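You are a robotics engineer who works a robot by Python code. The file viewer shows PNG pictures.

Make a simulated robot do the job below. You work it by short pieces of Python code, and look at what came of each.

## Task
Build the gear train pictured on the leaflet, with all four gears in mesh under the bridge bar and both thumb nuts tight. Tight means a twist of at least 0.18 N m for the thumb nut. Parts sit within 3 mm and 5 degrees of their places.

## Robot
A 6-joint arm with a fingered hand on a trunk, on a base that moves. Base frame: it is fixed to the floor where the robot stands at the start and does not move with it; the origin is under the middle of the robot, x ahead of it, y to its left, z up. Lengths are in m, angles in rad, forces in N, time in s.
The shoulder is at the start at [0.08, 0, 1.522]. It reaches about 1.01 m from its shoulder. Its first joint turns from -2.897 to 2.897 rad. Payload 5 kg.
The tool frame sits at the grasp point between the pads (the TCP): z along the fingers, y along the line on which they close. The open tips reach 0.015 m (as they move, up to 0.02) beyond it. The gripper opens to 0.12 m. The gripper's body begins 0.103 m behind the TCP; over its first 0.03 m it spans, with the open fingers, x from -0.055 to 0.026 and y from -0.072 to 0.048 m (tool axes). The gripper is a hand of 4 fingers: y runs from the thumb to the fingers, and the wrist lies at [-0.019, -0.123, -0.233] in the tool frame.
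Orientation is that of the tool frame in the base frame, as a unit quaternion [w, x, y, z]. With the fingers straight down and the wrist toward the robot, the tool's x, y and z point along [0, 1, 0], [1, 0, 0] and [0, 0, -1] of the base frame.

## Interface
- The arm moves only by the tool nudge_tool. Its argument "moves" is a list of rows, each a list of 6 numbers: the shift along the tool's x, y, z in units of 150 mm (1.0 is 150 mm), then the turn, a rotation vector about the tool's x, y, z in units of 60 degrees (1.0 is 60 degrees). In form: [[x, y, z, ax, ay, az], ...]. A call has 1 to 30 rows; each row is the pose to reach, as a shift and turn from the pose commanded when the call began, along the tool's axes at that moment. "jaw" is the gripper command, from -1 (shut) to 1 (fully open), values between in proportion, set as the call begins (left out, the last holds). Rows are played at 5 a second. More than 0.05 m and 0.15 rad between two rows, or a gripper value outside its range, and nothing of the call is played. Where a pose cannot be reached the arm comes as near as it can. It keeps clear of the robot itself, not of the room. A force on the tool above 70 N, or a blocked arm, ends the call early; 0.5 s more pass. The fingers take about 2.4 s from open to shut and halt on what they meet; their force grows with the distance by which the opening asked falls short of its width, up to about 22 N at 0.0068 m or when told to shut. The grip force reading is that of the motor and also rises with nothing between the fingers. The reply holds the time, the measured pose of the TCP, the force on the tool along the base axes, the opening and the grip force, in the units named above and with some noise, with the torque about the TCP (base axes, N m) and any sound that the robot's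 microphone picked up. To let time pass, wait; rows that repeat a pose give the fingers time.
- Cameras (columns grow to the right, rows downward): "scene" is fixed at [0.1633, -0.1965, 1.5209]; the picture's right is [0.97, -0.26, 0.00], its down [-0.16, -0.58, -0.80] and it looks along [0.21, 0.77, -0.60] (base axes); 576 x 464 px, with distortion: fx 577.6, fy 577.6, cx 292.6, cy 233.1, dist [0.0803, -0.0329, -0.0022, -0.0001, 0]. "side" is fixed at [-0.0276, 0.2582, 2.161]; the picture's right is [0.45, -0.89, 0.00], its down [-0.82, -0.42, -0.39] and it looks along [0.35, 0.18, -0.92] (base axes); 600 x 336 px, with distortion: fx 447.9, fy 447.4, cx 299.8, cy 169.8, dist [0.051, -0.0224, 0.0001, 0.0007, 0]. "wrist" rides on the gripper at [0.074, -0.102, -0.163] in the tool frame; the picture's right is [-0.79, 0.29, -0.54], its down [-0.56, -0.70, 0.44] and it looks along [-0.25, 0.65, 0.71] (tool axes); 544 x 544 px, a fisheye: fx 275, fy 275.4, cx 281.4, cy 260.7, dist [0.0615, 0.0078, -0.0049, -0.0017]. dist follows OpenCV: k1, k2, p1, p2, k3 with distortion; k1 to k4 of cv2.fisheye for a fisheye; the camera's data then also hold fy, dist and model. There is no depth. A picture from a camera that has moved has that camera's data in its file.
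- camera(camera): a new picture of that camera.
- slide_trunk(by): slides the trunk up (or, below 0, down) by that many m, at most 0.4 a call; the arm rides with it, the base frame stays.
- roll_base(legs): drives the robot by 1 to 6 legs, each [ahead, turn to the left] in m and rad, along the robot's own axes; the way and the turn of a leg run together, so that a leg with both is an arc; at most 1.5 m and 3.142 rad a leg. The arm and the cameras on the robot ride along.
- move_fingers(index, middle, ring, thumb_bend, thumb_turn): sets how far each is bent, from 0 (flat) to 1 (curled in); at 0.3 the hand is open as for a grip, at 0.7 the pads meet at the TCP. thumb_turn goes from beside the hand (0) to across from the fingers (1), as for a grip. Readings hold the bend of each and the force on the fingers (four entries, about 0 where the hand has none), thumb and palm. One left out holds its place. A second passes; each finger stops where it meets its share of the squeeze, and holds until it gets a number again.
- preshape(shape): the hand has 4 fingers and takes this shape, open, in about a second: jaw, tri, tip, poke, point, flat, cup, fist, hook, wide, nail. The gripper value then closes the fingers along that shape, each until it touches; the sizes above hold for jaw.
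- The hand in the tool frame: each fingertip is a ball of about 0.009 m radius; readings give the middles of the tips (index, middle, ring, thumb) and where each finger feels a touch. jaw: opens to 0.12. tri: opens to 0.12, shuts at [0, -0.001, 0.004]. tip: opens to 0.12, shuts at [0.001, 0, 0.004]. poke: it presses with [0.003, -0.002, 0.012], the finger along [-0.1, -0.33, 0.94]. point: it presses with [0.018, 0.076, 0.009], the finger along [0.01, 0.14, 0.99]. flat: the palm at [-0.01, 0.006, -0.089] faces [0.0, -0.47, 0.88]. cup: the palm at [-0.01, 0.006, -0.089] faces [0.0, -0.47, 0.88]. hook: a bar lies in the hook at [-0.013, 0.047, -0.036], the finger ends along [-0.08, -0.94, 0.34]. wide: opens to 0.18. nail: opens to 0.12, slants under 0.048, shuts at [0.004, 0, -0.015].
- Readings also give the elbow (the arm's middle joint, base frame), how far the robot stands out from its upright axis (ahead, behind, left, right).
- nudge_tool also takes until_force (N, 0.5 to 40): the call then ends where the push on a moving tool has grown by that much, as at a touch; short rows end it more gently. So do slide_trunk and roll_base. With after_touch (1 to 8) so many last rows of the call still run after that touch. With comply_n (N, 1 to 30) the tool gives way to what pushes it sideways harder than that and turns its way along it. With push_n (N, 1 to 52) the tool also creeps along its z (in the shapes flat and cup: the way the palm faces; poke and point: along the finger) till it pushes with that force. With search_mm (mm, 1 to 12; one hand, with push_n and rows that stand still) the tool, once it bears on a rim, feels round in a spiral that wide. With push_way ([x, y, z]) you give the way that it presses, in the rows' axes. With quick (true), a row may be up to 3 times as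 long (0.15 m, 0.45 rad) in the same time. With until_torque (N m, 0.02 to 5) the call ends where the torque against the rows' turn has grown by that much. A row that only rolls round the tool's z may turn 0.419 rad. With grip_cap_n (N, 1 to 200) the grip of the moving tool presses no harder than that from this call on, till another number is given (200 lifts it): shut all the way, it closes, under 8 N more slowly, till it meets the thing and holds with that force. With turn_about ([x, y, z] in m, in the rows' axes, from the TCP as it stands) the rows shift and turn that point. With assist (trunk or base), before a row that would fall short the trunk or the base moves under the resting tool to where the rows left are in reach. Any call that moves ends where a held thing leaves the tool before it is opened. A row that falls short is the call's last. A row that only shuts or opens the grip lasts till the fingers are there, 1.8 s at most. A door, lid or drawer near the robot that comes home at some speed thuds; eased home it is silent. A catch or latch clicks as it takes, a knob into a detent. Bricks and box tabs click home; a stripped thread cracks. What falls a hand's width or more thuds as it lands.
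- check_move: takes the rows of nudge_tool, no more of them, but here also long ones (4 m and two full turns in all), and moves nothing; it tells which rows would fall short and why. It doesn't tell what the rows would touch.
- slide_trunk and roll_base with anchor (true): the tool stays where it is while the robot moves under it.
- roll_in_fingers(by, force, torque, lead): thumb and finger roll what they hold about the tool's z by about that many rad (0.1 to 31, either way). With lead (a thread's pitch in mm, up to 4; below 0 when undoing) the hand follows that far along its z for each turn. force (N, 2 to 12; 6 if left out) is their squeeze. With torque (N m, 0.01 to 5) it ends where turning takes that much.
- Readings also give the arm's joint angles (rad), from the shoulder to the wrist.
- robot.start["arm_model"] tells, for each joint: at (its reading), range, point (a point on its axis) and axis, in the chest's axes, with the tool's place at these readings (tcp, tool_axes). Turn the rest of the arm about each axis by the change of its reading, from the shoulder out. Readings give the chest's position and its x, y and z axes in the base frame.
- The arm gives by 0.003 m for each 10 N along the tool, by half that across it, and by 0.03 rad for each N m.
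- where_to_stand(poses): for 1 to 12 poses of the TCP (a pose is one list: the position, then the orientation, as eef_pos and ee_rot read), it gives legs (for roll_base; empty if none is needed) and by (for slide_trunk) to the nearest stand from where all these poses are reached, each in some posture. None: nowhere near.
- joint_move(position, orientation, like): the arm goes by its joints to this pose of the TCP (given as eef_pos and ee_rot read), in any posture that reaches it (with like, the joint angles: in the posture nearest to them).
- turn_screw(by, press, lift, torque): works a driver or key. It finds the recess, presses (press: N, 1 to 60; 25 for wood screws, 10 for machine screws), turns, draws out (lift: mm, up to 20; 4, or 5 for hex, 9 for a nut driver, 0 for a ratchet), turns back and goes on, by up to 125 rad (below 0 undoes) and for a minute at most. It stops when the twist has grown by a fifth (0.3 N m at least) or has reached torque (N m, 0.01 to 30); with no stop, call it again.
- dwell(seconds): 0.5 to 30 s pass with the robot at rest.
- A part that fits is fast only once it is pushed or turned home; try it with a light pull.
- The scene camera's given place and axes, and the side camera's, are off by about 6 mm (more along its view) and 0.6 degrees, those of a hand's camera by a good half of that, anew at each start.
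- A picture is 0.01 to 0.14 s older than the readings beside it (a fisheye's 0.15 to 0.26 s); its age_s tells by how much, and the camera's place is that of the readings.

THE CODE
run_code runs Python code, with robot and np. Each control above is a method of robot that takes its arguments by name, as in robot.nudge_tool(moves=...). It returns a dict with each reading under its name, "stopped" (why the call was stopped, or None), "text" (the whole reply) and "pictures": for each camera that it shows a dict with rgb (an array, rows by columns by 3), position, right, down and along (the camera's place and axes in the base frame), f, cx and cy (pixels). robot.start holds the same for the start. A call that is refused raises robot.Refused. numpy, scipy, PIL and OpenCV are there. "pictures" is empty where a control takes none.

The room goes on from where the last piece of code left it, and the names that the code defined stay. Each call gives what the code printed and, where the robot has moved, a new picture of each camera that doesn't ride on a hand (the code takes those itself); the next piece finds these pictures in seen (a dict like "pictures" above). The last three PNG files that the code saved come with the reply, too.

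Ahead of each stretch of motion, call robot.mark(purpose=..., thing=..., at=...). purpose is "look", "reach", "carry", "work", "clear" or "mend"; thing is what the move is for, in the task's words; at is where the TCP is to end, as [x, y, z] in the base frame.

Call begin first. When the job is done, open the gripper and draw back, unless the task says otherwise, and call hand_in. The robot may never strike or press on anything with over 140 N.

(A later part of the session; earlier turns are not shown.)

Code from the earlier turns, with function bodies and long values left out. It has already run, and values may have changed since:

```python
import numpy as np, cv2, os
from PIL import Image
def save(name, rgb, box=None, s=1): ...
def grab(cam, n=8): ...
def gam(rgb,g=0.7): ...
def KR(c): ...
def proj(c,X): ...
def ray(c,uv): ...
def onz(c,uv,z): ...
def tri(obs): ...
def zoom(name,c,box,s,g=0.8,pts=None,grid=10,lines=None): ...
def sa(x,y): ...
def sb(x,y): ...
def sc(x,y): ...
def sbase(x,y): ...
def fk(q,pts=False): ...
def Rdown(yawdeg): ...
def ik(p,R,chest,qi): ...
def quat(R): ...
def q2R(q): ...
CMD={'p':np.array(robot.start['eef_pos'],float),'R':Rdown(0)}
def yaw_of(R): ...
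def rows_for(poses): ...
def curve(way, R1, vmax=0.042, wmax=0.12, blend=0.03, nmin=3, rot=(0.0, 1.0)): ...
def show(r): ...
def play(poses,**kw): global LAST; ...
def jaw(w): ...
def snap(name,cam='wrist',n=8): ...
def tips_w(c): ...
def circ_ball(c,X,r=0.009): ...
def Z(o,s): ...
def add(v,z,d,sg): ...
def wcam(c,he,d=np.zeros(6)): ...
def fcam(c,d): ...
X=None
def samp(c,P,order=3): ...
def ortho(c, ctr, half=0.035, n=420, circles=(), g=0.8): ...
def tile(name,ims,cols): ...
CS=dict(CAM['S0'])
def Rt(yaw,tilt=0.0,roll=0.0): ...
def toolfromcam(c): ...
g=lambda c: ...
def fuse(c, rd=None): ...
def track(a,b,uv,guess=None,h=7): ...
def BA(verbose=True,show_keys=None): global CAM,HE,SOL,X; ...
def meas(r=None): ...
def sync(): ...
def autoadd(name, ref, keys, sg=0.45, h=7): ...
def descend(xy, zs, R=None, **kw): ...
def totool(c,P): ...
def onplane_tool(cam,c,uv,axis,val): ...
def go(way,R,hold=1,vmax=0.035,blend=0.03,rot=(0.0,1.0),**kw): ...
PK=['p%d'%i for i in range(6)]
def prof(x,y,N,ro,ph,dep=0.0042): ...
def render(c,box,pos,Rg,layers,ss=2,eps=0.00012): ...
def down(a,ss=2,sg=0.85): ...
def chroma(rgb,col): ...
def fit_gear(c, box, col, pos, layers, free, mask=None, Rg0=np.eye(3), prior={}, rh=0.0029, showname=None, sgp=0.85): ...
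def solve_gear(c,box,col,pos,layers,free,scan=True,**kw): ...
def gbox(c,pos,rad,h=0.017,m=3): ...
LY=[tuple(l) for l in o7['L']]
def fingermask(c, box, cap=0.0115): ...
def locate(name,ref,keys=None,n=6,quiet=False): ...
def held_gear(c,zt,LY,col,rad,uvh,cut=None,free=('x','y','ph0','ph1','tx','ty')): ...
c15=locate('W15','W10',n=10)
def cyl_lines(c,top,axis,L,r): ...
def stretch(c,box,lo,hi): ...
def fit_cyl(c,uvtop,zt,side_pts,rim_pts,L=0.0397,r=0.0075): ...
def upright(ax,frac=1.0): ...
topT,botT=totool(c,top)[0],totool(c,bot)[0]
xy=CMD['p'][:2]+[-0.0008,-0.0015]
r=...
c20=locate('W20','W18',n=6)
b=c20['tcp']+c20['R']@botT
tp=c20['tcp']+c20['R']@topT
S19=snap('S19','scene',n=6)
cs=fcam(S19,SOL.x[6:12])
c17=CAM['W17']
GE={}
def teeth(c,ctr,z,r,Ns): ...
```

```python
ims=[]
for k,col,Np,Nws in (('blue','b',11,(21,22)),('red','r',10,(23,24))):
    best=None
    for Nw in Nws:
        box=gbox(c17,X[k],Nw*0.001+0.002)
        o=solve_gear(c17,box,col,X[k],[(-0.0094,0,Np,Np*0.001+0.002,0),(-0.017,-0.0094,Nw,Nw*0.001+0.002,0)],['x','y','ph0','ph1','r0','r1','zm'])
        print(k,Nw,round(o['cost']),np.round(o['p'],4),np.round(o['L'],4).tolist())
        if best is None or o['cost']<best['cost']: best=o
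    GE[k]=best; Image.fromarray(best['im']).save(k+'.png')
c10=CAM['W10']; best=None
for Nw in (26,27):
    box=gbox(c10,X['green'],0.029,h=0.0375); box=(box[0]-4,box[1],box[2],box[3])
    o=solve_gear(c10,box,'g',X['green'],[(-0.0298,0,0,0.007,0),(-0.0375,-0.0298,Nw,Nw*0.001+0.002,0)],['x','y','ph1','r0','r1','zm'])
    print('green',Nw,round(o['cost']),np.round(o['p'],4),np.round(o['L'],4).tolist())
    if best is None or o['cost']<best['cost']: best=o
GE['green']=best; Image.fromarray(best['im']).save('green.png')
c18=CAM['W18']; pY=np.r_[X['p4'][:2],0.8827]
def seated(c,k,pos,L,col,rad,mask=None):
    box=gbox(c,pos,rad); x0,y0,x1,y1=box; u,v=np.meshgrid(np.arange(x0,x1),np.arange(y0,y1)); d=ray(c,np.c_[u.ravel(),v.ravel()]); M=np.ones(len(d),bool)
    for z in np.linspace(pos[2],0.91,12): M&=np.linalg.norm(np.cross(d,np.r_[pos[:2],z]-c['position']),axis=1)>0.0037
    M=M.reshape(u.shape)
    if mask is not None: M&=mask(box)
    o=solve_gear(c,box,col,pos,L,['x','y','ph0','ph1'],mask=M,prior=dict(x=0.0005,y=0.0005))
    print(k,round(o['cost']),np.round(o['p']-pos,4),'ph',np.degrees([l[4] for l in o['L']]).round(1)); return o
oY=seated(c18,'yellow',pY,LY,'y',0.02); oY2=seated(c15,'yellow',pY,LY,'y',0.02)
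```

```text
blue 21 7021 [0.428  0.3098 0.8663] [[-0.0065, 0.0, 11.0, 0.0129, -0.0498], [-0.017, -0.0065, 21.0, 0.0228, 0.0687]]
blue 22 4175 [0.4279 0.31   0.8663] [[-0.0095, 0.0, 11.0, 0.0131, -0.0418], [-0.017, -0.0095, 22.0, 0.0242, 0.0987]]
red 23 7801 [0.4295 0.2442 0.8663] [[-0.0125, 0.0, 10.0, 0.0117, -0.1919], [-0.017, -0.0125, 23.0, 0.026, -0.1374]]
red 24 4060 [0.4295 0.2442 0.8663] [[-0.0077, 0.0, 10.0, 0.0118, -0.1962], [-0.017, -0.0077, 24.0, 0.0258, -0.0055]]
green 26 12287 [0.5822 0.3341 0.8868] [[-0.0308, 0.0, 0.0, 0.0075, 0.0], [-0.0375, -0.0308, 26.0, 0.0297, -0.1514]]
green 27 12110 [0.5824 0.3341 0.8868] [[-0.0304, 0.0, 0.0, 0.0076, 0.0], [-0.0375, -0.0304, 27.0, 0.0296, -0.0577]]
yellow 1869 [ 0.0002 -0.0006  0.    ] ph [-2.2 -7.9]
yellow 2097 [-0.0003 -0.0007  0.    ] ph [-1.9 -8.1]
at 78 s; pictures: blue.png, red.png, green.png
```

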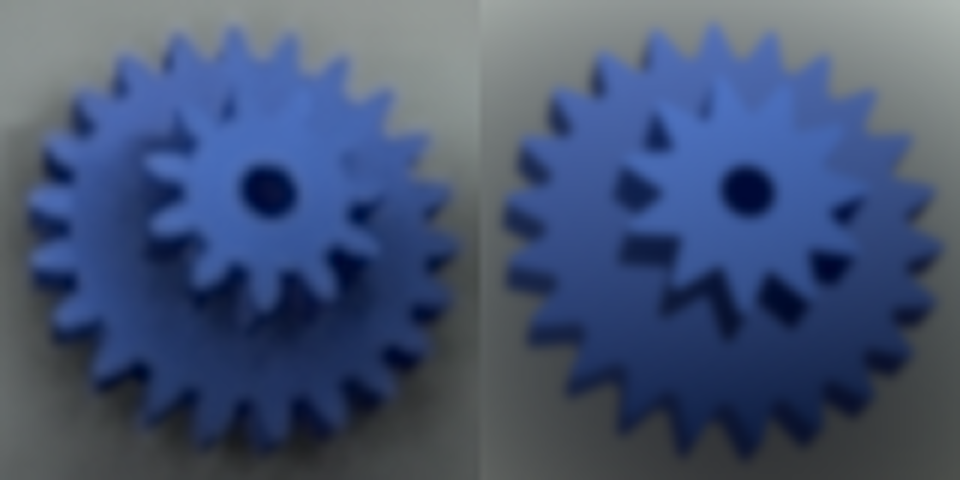

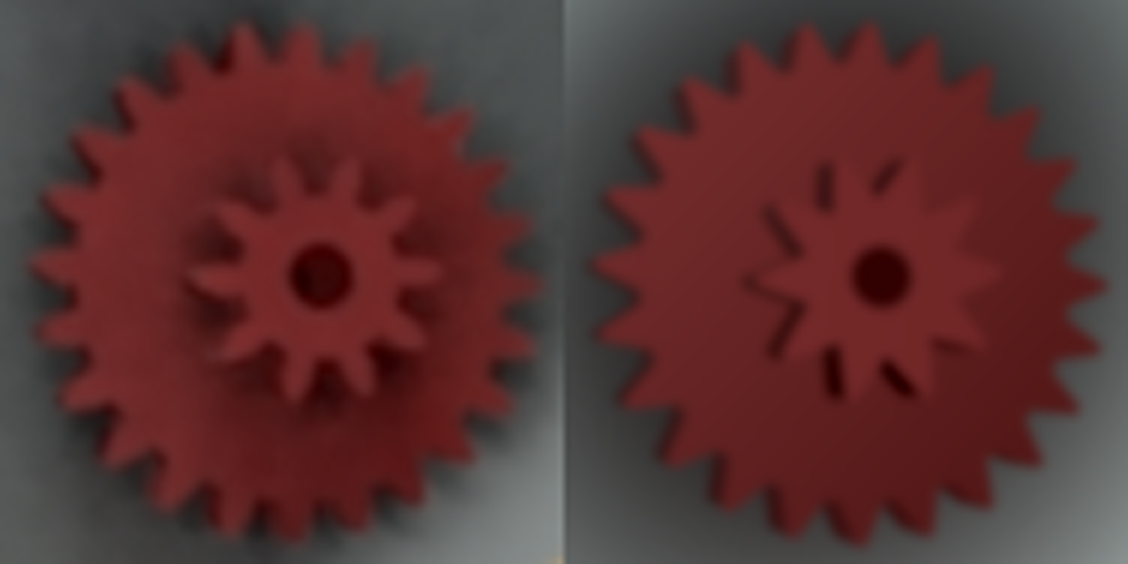

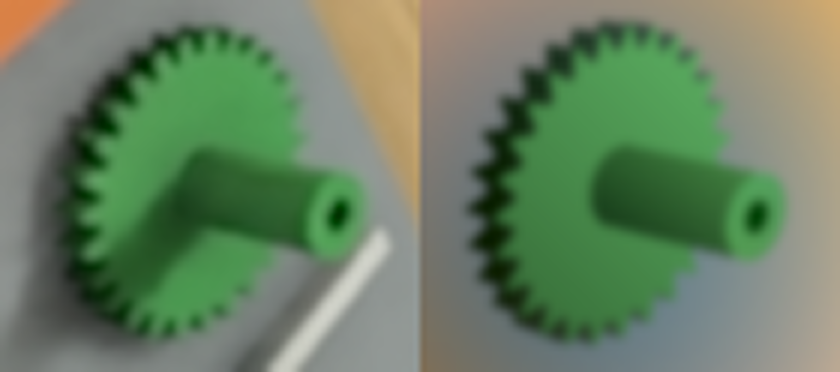

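```python
robot.mark(purpose='clear',thing='spacer',at=[0.491,0.694,0.94])
r=play([(CMD['p'],CMD['R']),(CMD['p']+[0,0,0.0005],CMD['R'])],jaw=jaw(0.033)); print(r['fingertips'])
R1=Rt(38.5); t=GE['blue']['p']-R1@np.array([0.0012,0.0,0])
robot.mark(purpose='reach',thing='blue gear',at=[round(t[0],4),round(t[1],4),0.851])
p=CMD['p']
r=go([(p[0],p[1],0.950),(0.445,0.48,0.945),(t[0],t[1],0.91),(t[0]-0.0012,t[1]-0.0004,0.861)],R1,hold=2,vmax=0.04,blend=0.035,rot=(0.15,0.85)); print(r['fingertips'],t)
c21=locate('W21','W17',keys=['nut1','nut2','h0','h1','h2','red','LL','LR','LH','TL','BL','BR'])
LB=[tuple(l) for l in GE['blue']['L']]
box=gbox(c21,GE['blue']['p'],0.024); o=solve_gear(c21,box,'b',GE['blue']['p'],LB,['x','y','ph0','ph1'],mask=fingermask(c21,box),scan=False)
print('blue in tool',totool(c21,o['p']),o['p'],np.degrees([l[4] for l in o['L']]))
Image.fromarray(o['im']).save('a.png')
zoom('w.png',c21,(0,0,544,544),2,grid=50,pts=proj(c21,np.array(list(X.values()))))
```

```text
t 79.9 stop: None | pos [0.4919, 0.6949, 0.8802] cmd [0.4901 0.6933 0.8823] yaw 49.96 z [ 0.0364  0.0591 -0.9976] F [-0.5, 0.1, 1.1] T [0.01, 0.04, -0.02] w 0.0339 gf 0.1 ff [0.1, 0.1, 0.0, 0.0, 0.1, 0.0]
[[0.0029, 0.0265, -0.0151], [-0.0114, -0.0037, -0.0553], [-0.0328, -0.0086, -0.0656], [0.003, -0.0269, -0.0167]]
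t 83.6 stop: None | pos [0.4282, 0.3104, 0.8581] cmd [0.4275 0.3087 0.861 ] yaw 38.71 z [-0.0055  0.0071 -1.    ] F [0.6, 0.1, -0.3] T [-0.01, 0.02, -0.01] w 0.0338 gf 0.2 ff [0.1, 0.0, 0.0, 0.0, 0.0, 0.0]
   >> mean force: [0.03, 0.1, -0.64]
[[0.0029, 0.0265, -0.0151], [-0.0114, -0.0037, -0.0553], [-0.0328, -0.0084, -0.0655], [0.003, -0.0269, -0.0167]] [0.4286719  0.30910195 0.86630503]
W21 reading [0.4282, 0.3104, 0.8581] seen [0.4285 0.3105 0.8585] d [-0.1  0.1  0.2 -0.1  0.4  0.4] res 0.05 12
blue in tool [[ 0.00013292 -0.00079257 -0.00780599]] [0.42782388 0.31006798 0.86630503] [-2.46690748  5.88579912]
at 84 s; pictures: scene, side, a.png, w.png
```

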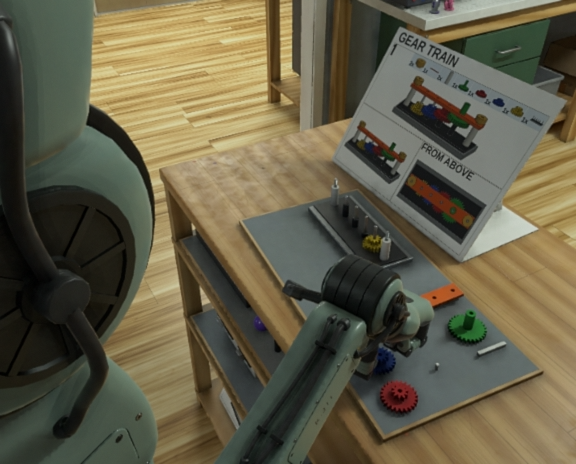

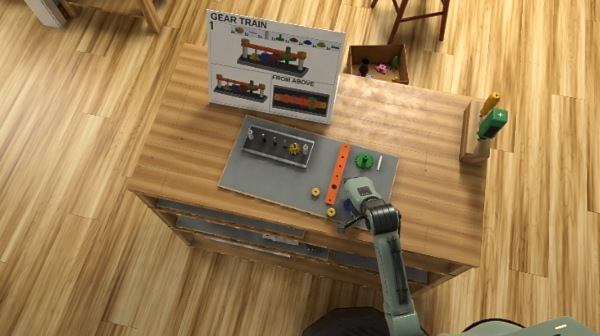

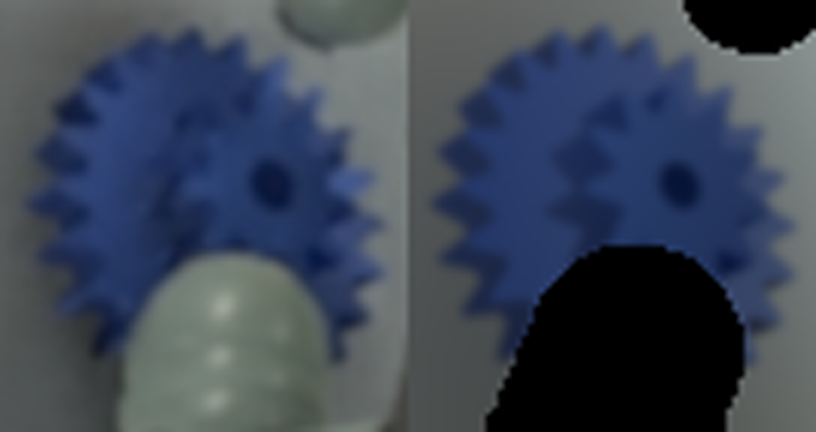

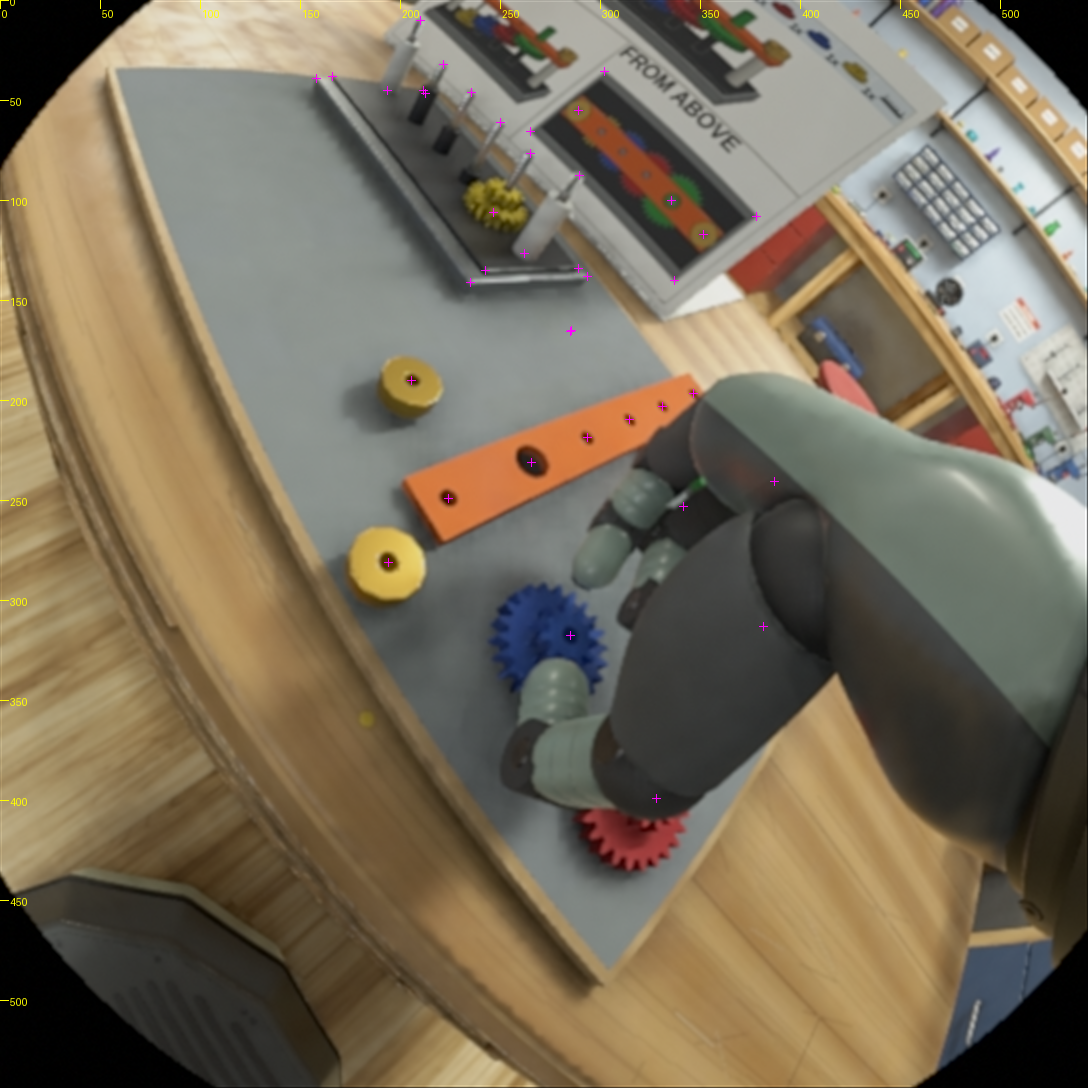

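```python
def rebase(c): CMD['p']=c['tcp']-np.array([0.0008,0.0002,0])
rebase(c21)
xy=CMD['p'][:2]+[-0.0003,-0.0013]
r=descend(xy,(0.856,0.854,0.8528,0.8518,0.8508,0.8498,0.8488,0.8478,0.8468),until_force=2.0); print(r['fingertips'])
r=play([(CMD['p'],CMD['R'])]*5,jaw=-1,grip_cap_n=8,push_n=2); print(r['fingertips'])
c22=locate('W22','W17',keys=['nut1','nut2','h0','h1','h2','LL','LR','LH','TL','BL','BR'])
box=gbox(c22,GE['blue']['p'],0.024); o=solve_gear(c22,box,'b',GE['blue']['p'],LB,['x','y','ph0','ph1'],mask=fingermask(c22,box),scan=False)
print('blue in tool',totool(c22,o['p']),o['p'],np.degrees([l[4] for l in o['L']])); oB0=o
zoom('a.png',c22,(220,240,350,390),7,g=0.6)
```

```text
t 85.8 stop: stopped in row 8: the force on the tool changed by as much as was asked; the commanded pose now lies on the row's line, as far along as the tool got | pos [0.429, 0.3093, 0.8527] cmd [0.4274 0.309  0.8468] yaw 38.71 z [-0.0028  0.008  -1.    ] F [1.0, 1.0, 2.9] T [0.03, 0.02, -0.01] w 0.0328 gf 0.0 ff [2.1, 0.0, 0.0, 0.0, 0.1, 0.1]
   >> touch: [[0.0079, 0.0206, -0.0053], -, -, -]
   >> stopped in row 8: the force on the tool changed by as much as was asked; the commanded pose now lies on the row's line, as far along as the tool got
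[[0.0026, 0.025, -0.0152], [-0.0114, -0.0037, -0.0553], [-0.0328, -0.0084, -0.0655], [0.003, -0.0269, -0.0167]]
t 88.5 stop: None | pos [0.4291, 0.3094, 0.8527] cmd [0.4274 0.309  0.8527] yaw 38.71 z [-0.0028  0.008  -1.    ] F [-0.7, -0.2, 3.1] T [0.02, 0.0, 0.01] w 0.0193 gf 6.2 ff [5.3, 0.1, 0.1, 0.0, 5.4, 0.0]
   >> mean force: [-0.21, -0.31, 2.71]
   >> touch: [[0.001, 0.0114, -0.0088], -, -, [0.001, -0.0139, -0.0112]]
[[0.0041, 0.0178, -0.015], [-0.01, -0.0031, -0.0689], [-0.0333, -0.0051, -0.0775], [0.0043, -0.0204, -0.0162]]
W22 reading [0.4291, 0.3094, 0.8527] seen [0.4281 0.3095 0.8518] d [-0.8 -0.  -0.5 -0.1  0.3  0.5] res 0.05 11
blue in tool [[ 4.89661719e-05 -6.76418559e-04 -1.45495414e-02]] [0.42754634 0.3090158  0.86630503] [0.47558272 7.96622141]
at 88 s; pictures: scene, side, a.png
```

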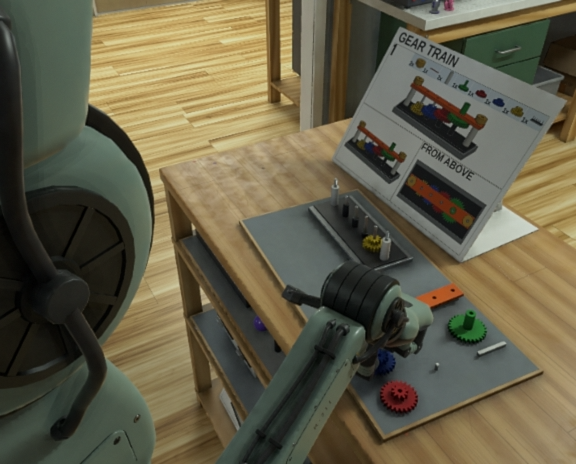

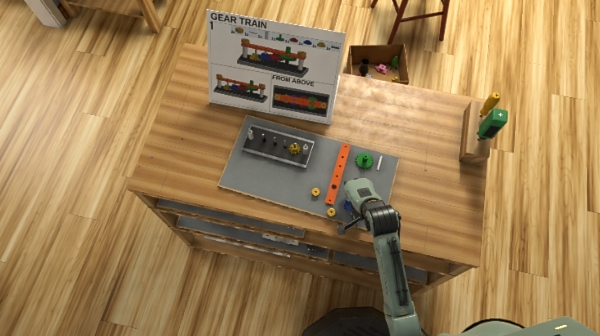

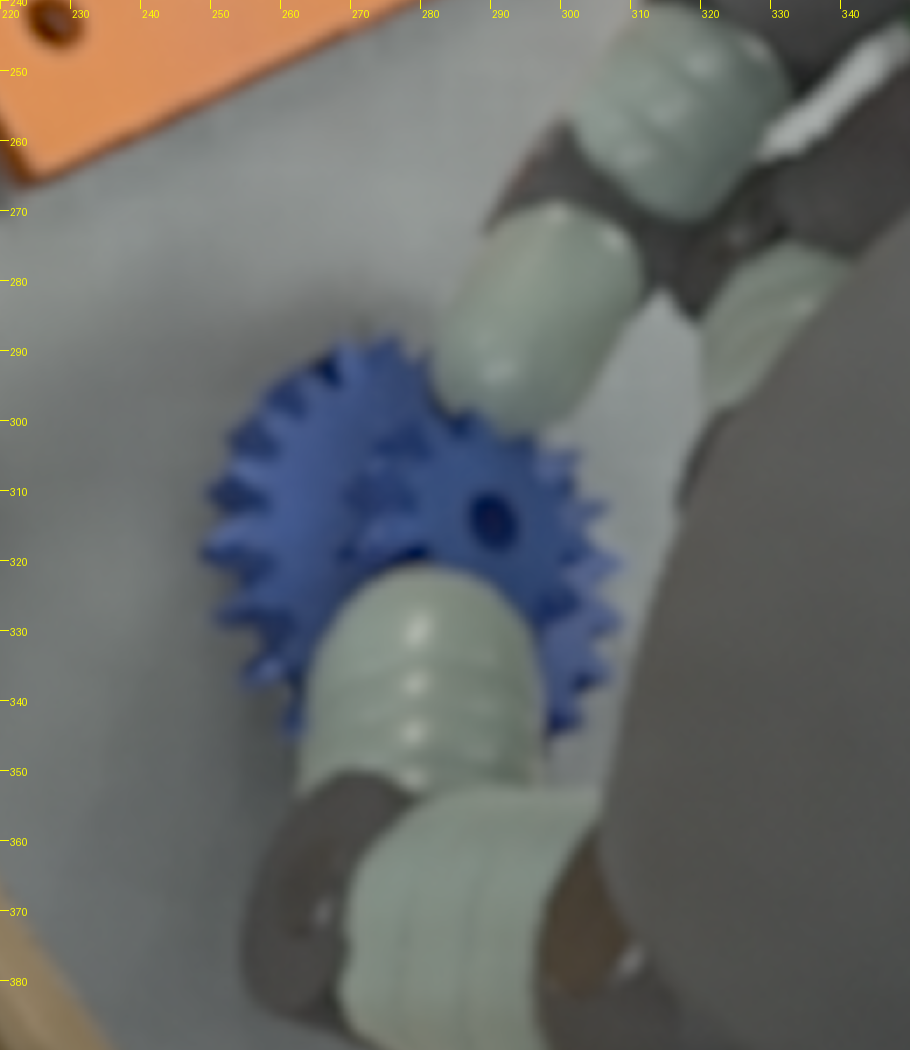

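```python
robot.mark(purpose='carry',thing='blue gear',at=[0.508,0.580,0.878])
rebase(c22); CMD['p'][2]=0.851
p=CMD['p'].copy()
r=play([(p+[0,0,dz],CMD['R']) for dz in (0.0015,0.005,0.011,0.017,0.020,0.020)]); print(r['fingertips'])
c23=locate('W23','W17',keys=['nut1','nut2','h0','h1','h2','LL','LR','LH','TL','BL','BR'])
def held_gear(c,zt,L,col,rad,topT,ph=None,free=('x','y','ph0','ph1','tx','ty'),H=0.017,cut=None,scan=True):
    uv=proj(c,c['tcp']+c['R']@topT)[0]; pw=c['tcp']+c['R']@onplane_tool(c,c,uv,2,zt); box2=gbox(c,pw,rad,h=H); M=fingermask(c,box2)
    if cut: M[:,int(cut-box2[0]):]=False
    o=solve_gear(c,box2,col,pw,L,list(free),mask=M,scan=scan); o['bot']=o['p']+o['R']@[0,0,-H]; o['topT']=totool(c,o['p'])[0]; o['botT']=totool(c,o['bot'])[0]
    print('cost',round(o['cost']),'top',np.round(o['topT'],4),'bot',np.round(o['botT'],4),'tilt',np.degrees([o['P']['tx'],o['P']['ty']]).round(1),'ph',np.degrees([l[4] for l in o['L']]).round(1))
    return o
o=held_gear(c23,-0.0135,oB0['L'],'b',0.024,np.array([0,-0.0007,-0.0145])); Image.fromarray(o['im']).save('b.png')
zoom('a.png',c23,(220,240,350,390),7,g=0.6)
```

```text
t 89.9 stop: None | pos [0.4284, 0.3095, 0.8721] cmd [0.4273 0.3093 0.871 ] yaw 38.71 z [-0.0028  0.008  -1.    ] F [-0.9, -1.1, -0.7] T [-0.06, 0.0, 0.01] w 0.0192 gf 4.1 ff [3.4, 0.0, 0.1, 0.0, 3.4, 0.0]
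   >> touch: [[0.0009, 0.0111, -0.01], -, -, [0.0012, -0.0139, -0.0121]]
[[0.0048, 0.018, -0.0137], [-0.0106, -0.0047, -0.0647], [-0.0332, -0.0062, -0.0741], [0.0032, -0.0205, -0.016]]
W23 reading [0.4284, 0.3095, 0.8721] seen [0.428  0.3099 0.8694] d [ 0.1  0.2 -2.3  0.   0.4 -0.2] res 0.05 11
cost 2007 top [-0.0002 -0.0005 -0.0135] bot [-0.0004 -0.0004  0.0035] tilt [ 0.2 -0.2] ph [0.1 7.7]
at 90 s; pictures: scene, side, b.png, a.png
```

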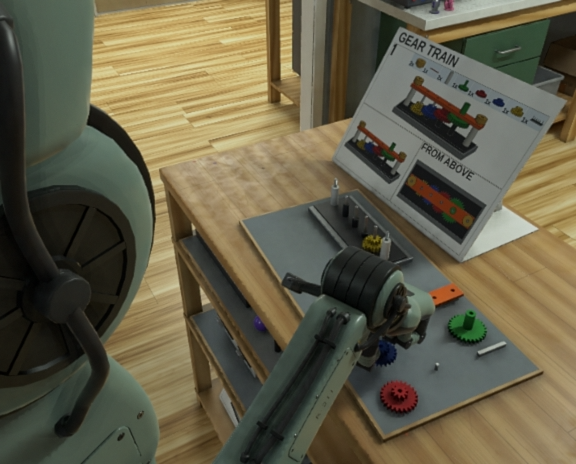

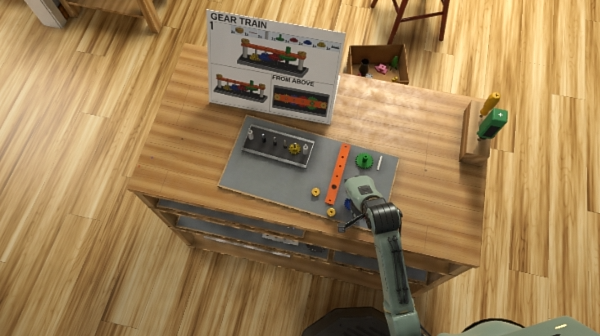

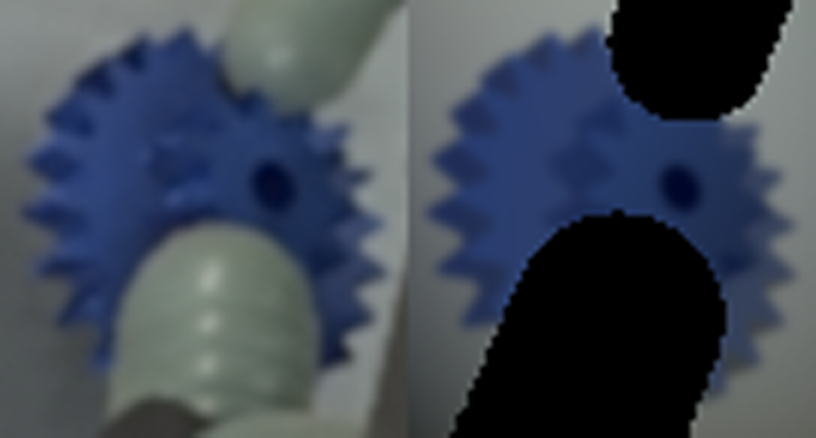

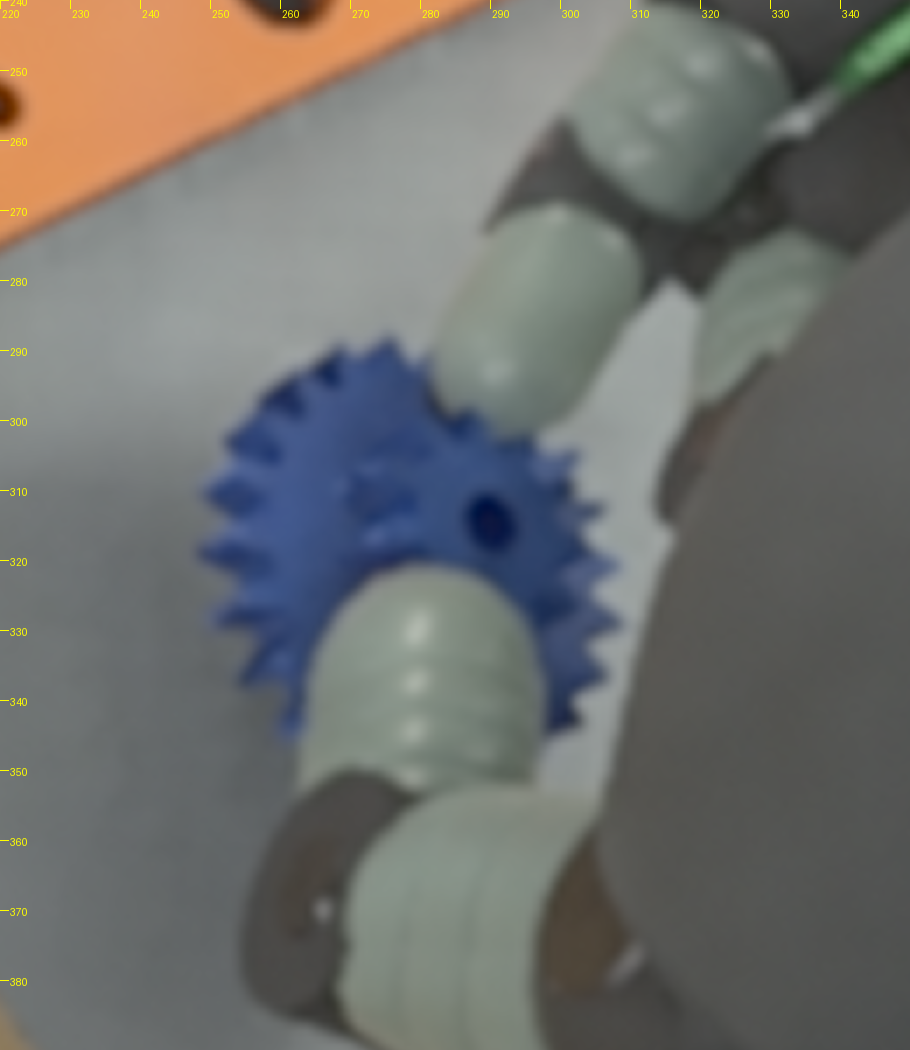

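```python
def mesh_phase(Pa,Pb,pha,Na,Nb):
    al=np.degrees(np.arctan2(*(Pb-Pa)[1::-1])); pa=360/Na; d=(pha-al+pa/2)%pa-pa/2
    return (al+180-d*Na/Nb+180/Nb)%(360/Nb)
def wrap(a,N): p=360/N; return (a+p/2)%p-p/2
need=mesh_phase(X['p4'],X['p3'],-2.0,10,22); dy=wrap(need-np.degrees(o['L'][1][4]),22); print(need,dy)
R1=Rt(38.5+dy); t=X['p3']-R1@np.r_[o['botT'][:2],0]; oB1=o
p=CMD['p']
r=go([(p[0]+0.003,p[1]+0.01,0.925),(t[0]-0.012,t[1]-0.05,0.942),(t[0]-0.0008,t[1]-0.0002,0.937),(t[0]-0.0008,t[1]-0.0002,0.917)],R1,hold=2,vmax=0.03,blend=0.02); print(r['fingertips'],t)
c24=locate('W24','W10',n=10,keys=['p1','p2','iA','iD','iB','nut1','LL','TL','BL','h3','h4','h5'])
o=held_gear(c24,-0.0138,oB1['L'],'b',0.024,oB1['topT']); print('axle-bot',X['p3']-o['bot']); Image.fromarray(o['im']).save('b.png')
zoom('a.png',c24,(190,220,350,420),6,g=0.7,pts=proj(c24,np.array([X[k] for k in PK]+[np.r_[X['p3'][:2],0.8745]])))
```

```text
6.806037048062205 -0.8592171656417236
t 93.6 stop: None | pos [0.507, 0.5797, 0.9165] cmd [0.5069 0.5803 0.917 ] yaw 37.79 z [-0.0036  0.0062 -1.    ] F [0.4, 0.0, 0.3] T [-0.05, 0.01, 0.01] w 0.0187 gf 3.9 ff [3.9, 0.1, 0.1, 0.1, 4.0, 0.0]
   >> mean force: [0.03, -0.48, -0.1]
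   >> touch: [[0.0008, 0.0112, -0.0097], -, -, [0.0013, -0.014, -0.011]]
[[0.0044, 0.0184, -0.0142], [-0.0114, -0.0037, -0.066], [-0.0334, -0.0064, -0.0748], [0.0035, -0.0215, -0.0164]] [0.50774305 0.58047339 0.90956764]
W24 reading [0.507, 0.5797, 0.9165] seen [0.5084 0.5798 0.9167] d [1.  0.1 0.1 0.2 1.5 0.2] res 0.06 11
cost 4897 top [ 0.0001 -0.0016 -0.0138] bot [ 0.0006 -0.0009  0.0032] tilt [ 3.1 -0.3] ph [-2.7  7.1]
axle-bot [ 0.00041341  0.00023368 -0.00391699]
at 94 s; pictures: scene, side, b.png, a.png
```

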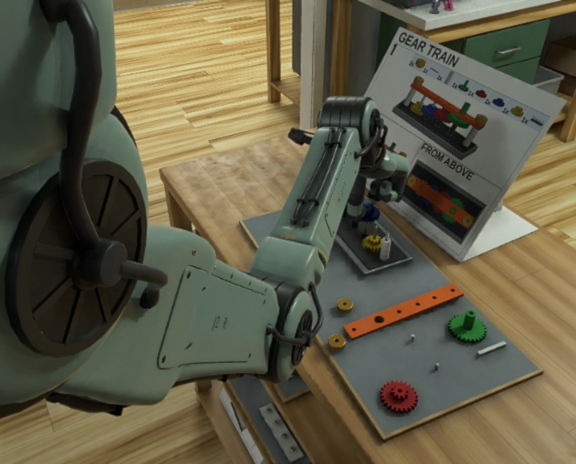

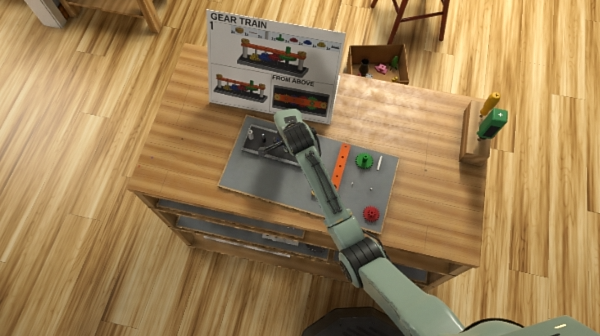

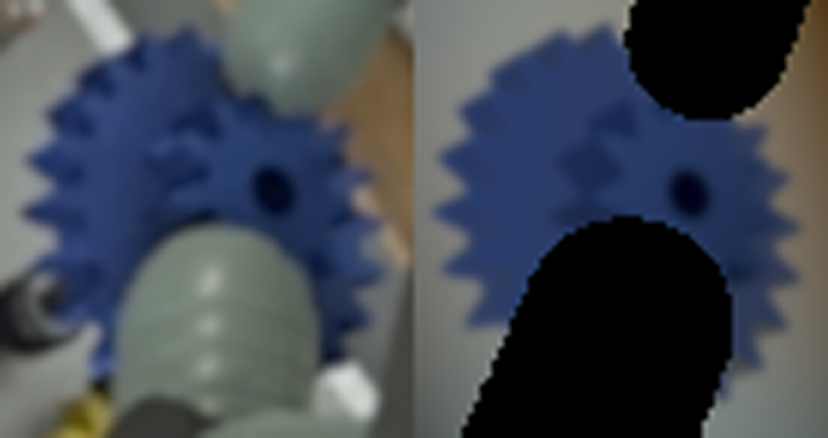

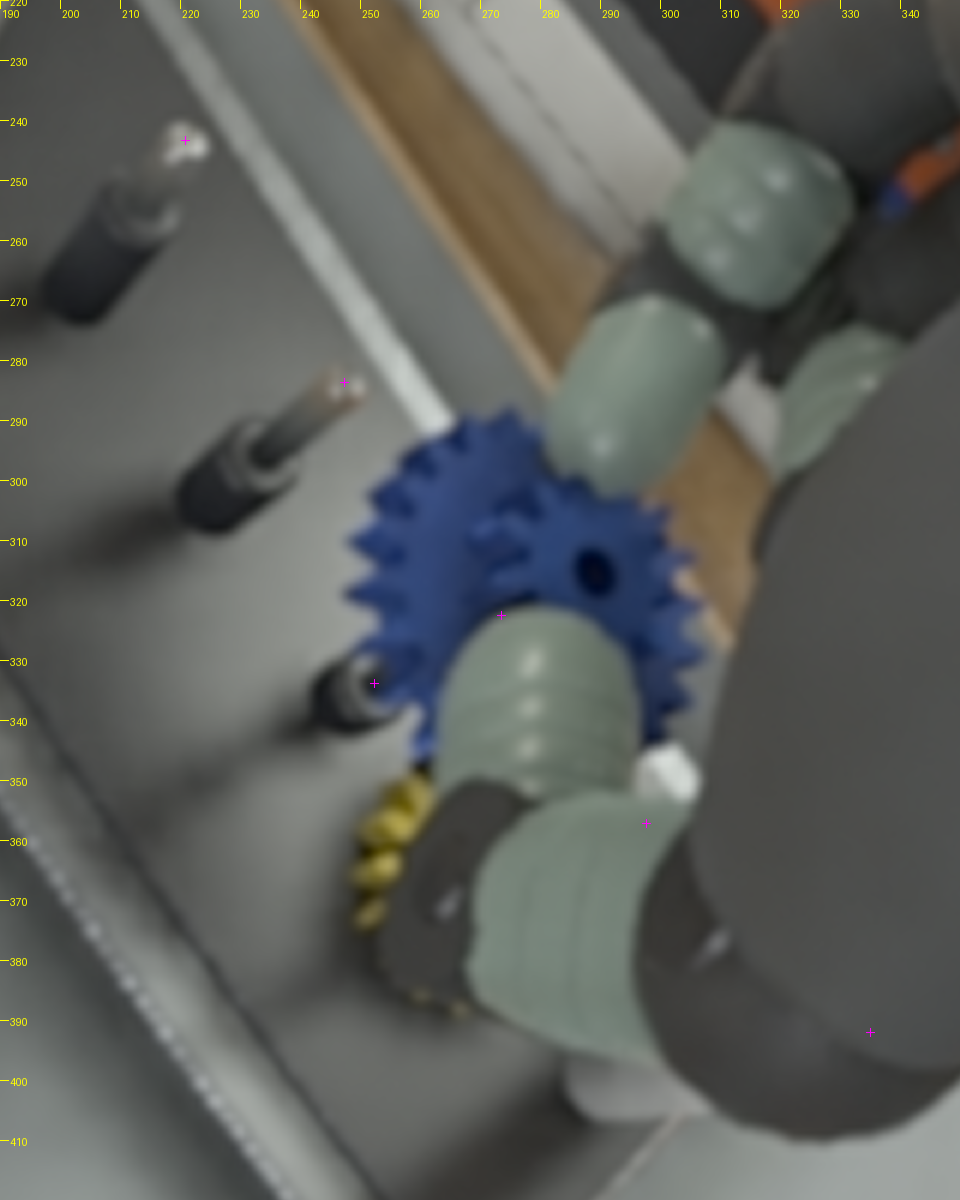

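```python
def slide(pts,**kw):
    r=play([(np.array(p),CMD['R']) for p in pts],**kw)
    if r['stopped']:
        if 'measured one' in r['stopped']: CMD['p'],CMD['R']=meas()
        else:
            z=meas()[0][2]; P=np.array(pts)[::-1]; CMD['p']=np.array([np.interp(z,P[:,2],P[:,0]),np.interp(z,P[:,2],P[:,1]),z])
    return r
xy0=CMD['p'][:2]+(X['p3']-o['bot'])[:2]; xy1=CMD['p'][:2]+(X['p3']-o['p'])[:2]*[1,0.8]; print(xy0,xy1)
zs_=[0.9155,0.914,0.9128,0.9116,0.9104,0.909,0.907,0.9045,0.9015,0.898,0.8945,0.891,0.889,0.889,0.889]
pts=[np.r_[xy0+(xy1-xy0)*np.clip((0.909-z)/0.010,0,1),z] for z in zs_]
r=slide(pts,until_force=3.0); print(r['fingertips'])
KEYS=['p1','p2','iA','iD','iB','nut1','LL','TL','BL','h3','h4','h5']
c25=locate('W25','W10',n=10,keys=KEYS)
o=held_gear(c25,-0.0138,o['L'],'b',0.024,o['topT']); print('axle-bot',X['p3']-o['bot'],'axle-top',X['p3']-o['p']); Image.fromarray(o['im']).save('b.png')
zoom('a.png',c25,(190,220,350,420),6,g=0.7,pts=proj(c25,np.array([X[k] for k in PK]+[np.r_[X['p3'][:2],0.8745]])))
```

```text
[0.50735646 0.58050707] [0.50743824 0.5811851 ]
t 96.8 stop: None | pos [0.5076, 0.5808, 0.8877] cmd [0.5074 0.5812 0.889 ] yaw 37.79 z [-0.0036  0.0062 -1.    ] F [0.7, -0.8, 0.4] T [-0.04, 0.0, 0.03] w 0.0188 gf 3.7 ff [3.6, 0.1, 0.0, 0.1, 4.3, 0.1]
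   >> mean force: [-0.31, -0.9, -0.1]
   >> touch: [[0.0007, 0.0112, -0.0088], -, -, [0.0011, -0.0134, -0.0099]]
[[0.0044, 0.0184, -0.0142], [-0.0112, -0.0043, -0.0643], [-0.0331, -0.0059, -0.0729], [0.0035, -0.0215, -0.0164]]
W25 reading [0.5076, 0.5808, 0.8877] seen [0.5084 0.5807 0.8885] d [ 0.8  0.3  0.7 -0.4 -0.1  1.4] res 0.11 11
cost 5131 top [-0.0004 -0.0017 -0.0138] bot [ 0.0001 -0.0017  0.0032] tilt [1.8 1. ] ph [-1.9  7. ]
axle-bot [0.0006555  0.00015502 0.02430459] axle-top [0.00035293 0.00067438 0.00731522]
at 97 s; pictures: scene, side, b.png, a.png
```

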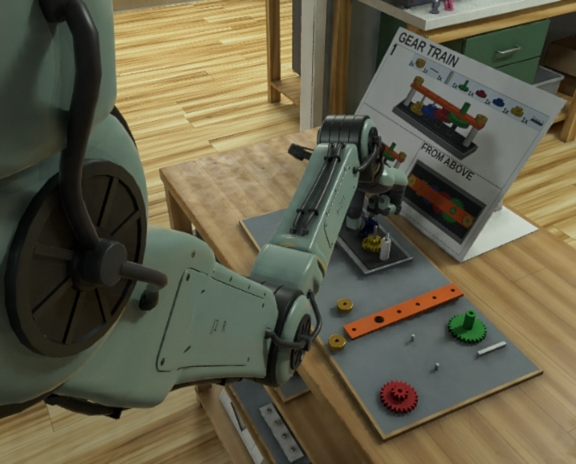

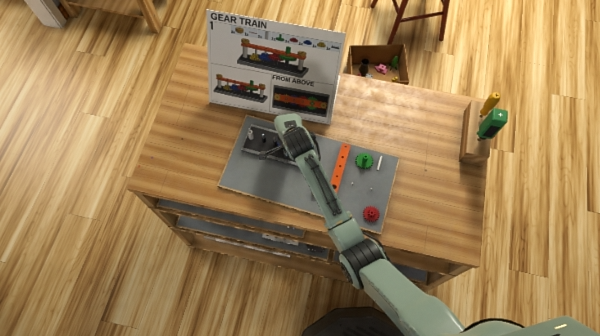

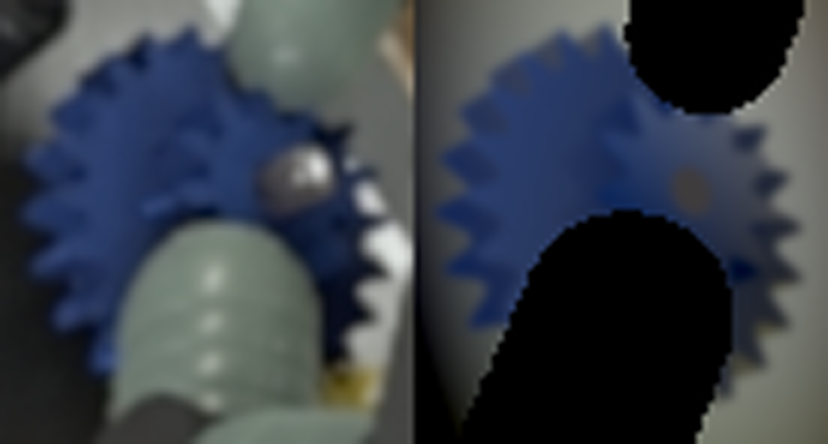

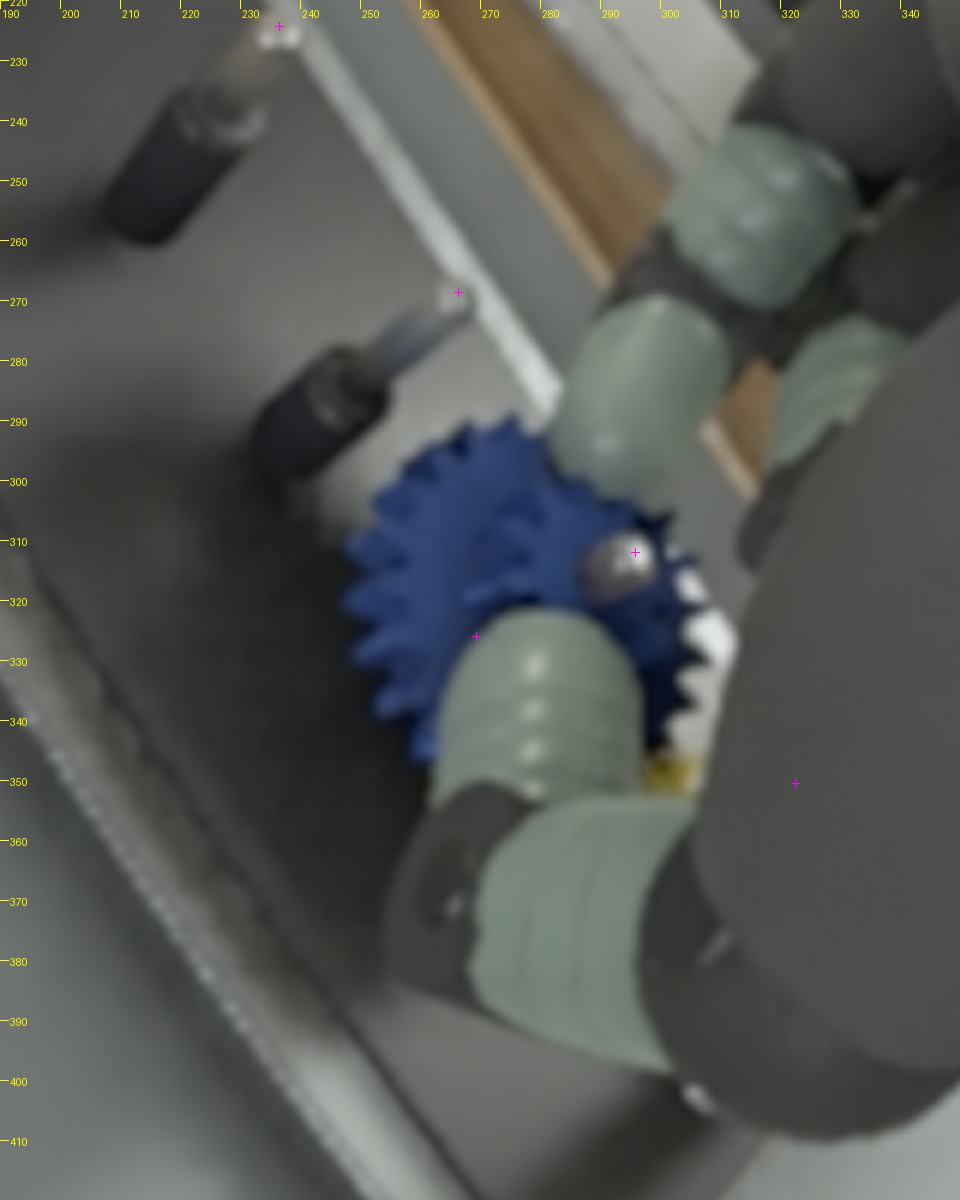

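```python
xy=CMD['p'][:2]+[0,-0.0002]
r=slide([np.r_[xy,z] for z in (0.8875,0.886,0.8848,0.8835,0.882,0.8805,0.8793,0.8783,0.8773,0.8763,0.8753,0.8743)],until_force=3.0); print(r['fingertips'])
c26=locate('W26','W10',n=8,keys=KEYS)
print('gear bottom z',c26['tcp'][2]-0.0032)
zoom('a.png',c26,(190,220,350,420),6,g=0.7,pts=proj(c26,np.array([X[k] for k in PK]+[np.r_[X['p3'][:2],0.8745]])))
S26=snap('S26','scene',n=8); zoom('b.png',S26,(330,190,420,280),11,g=0.7)
```

```text
t 99.5 stop: stopped in row 11: the force on the tool changed by as much as was asked; the commanded pose now lies on the row's line, as far along as the tool got | pos [0.5085, 0.5809, 0.8787] cmd [0.5074 0.581  0.8743] yaw 37.79 z [-0.0054  0.0071 -1.    ] F [0.1, -0.1, 1.3] T [0.02, -0.01, -0.02] w 0.0194 gf 4.7 ff [4.7, 0.0, 0.1, 0.0, 5.5, 0.0]
   >> touch: [[0.0007, 0.0108, -0.0096], -, -, [0.0001, -0.0141, -0.0099]]
   >> stopped in row 11: the force on the tool changed by as much as was asked; the commanded pose now lies on the row's line, as far along as the tool got
[[0.0044, 0.0184, -0.0142], [-0.0111, -0.0044, -0.0661], [-0.0331, -0.0059, -0.0729], [0.0035, -0.0215, -0.0164]]
W26 reading [0.5085, 0.5809, 0.8787] seen [0.5084 0.581  0.8782] d [ 0.2  0.4 -0.5 -0.2 -0.1  1.2] res 0.11 11
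gear bottom z 0.8750010559501485
at 99 s; pictures: scene, side, a.png, b.png
```

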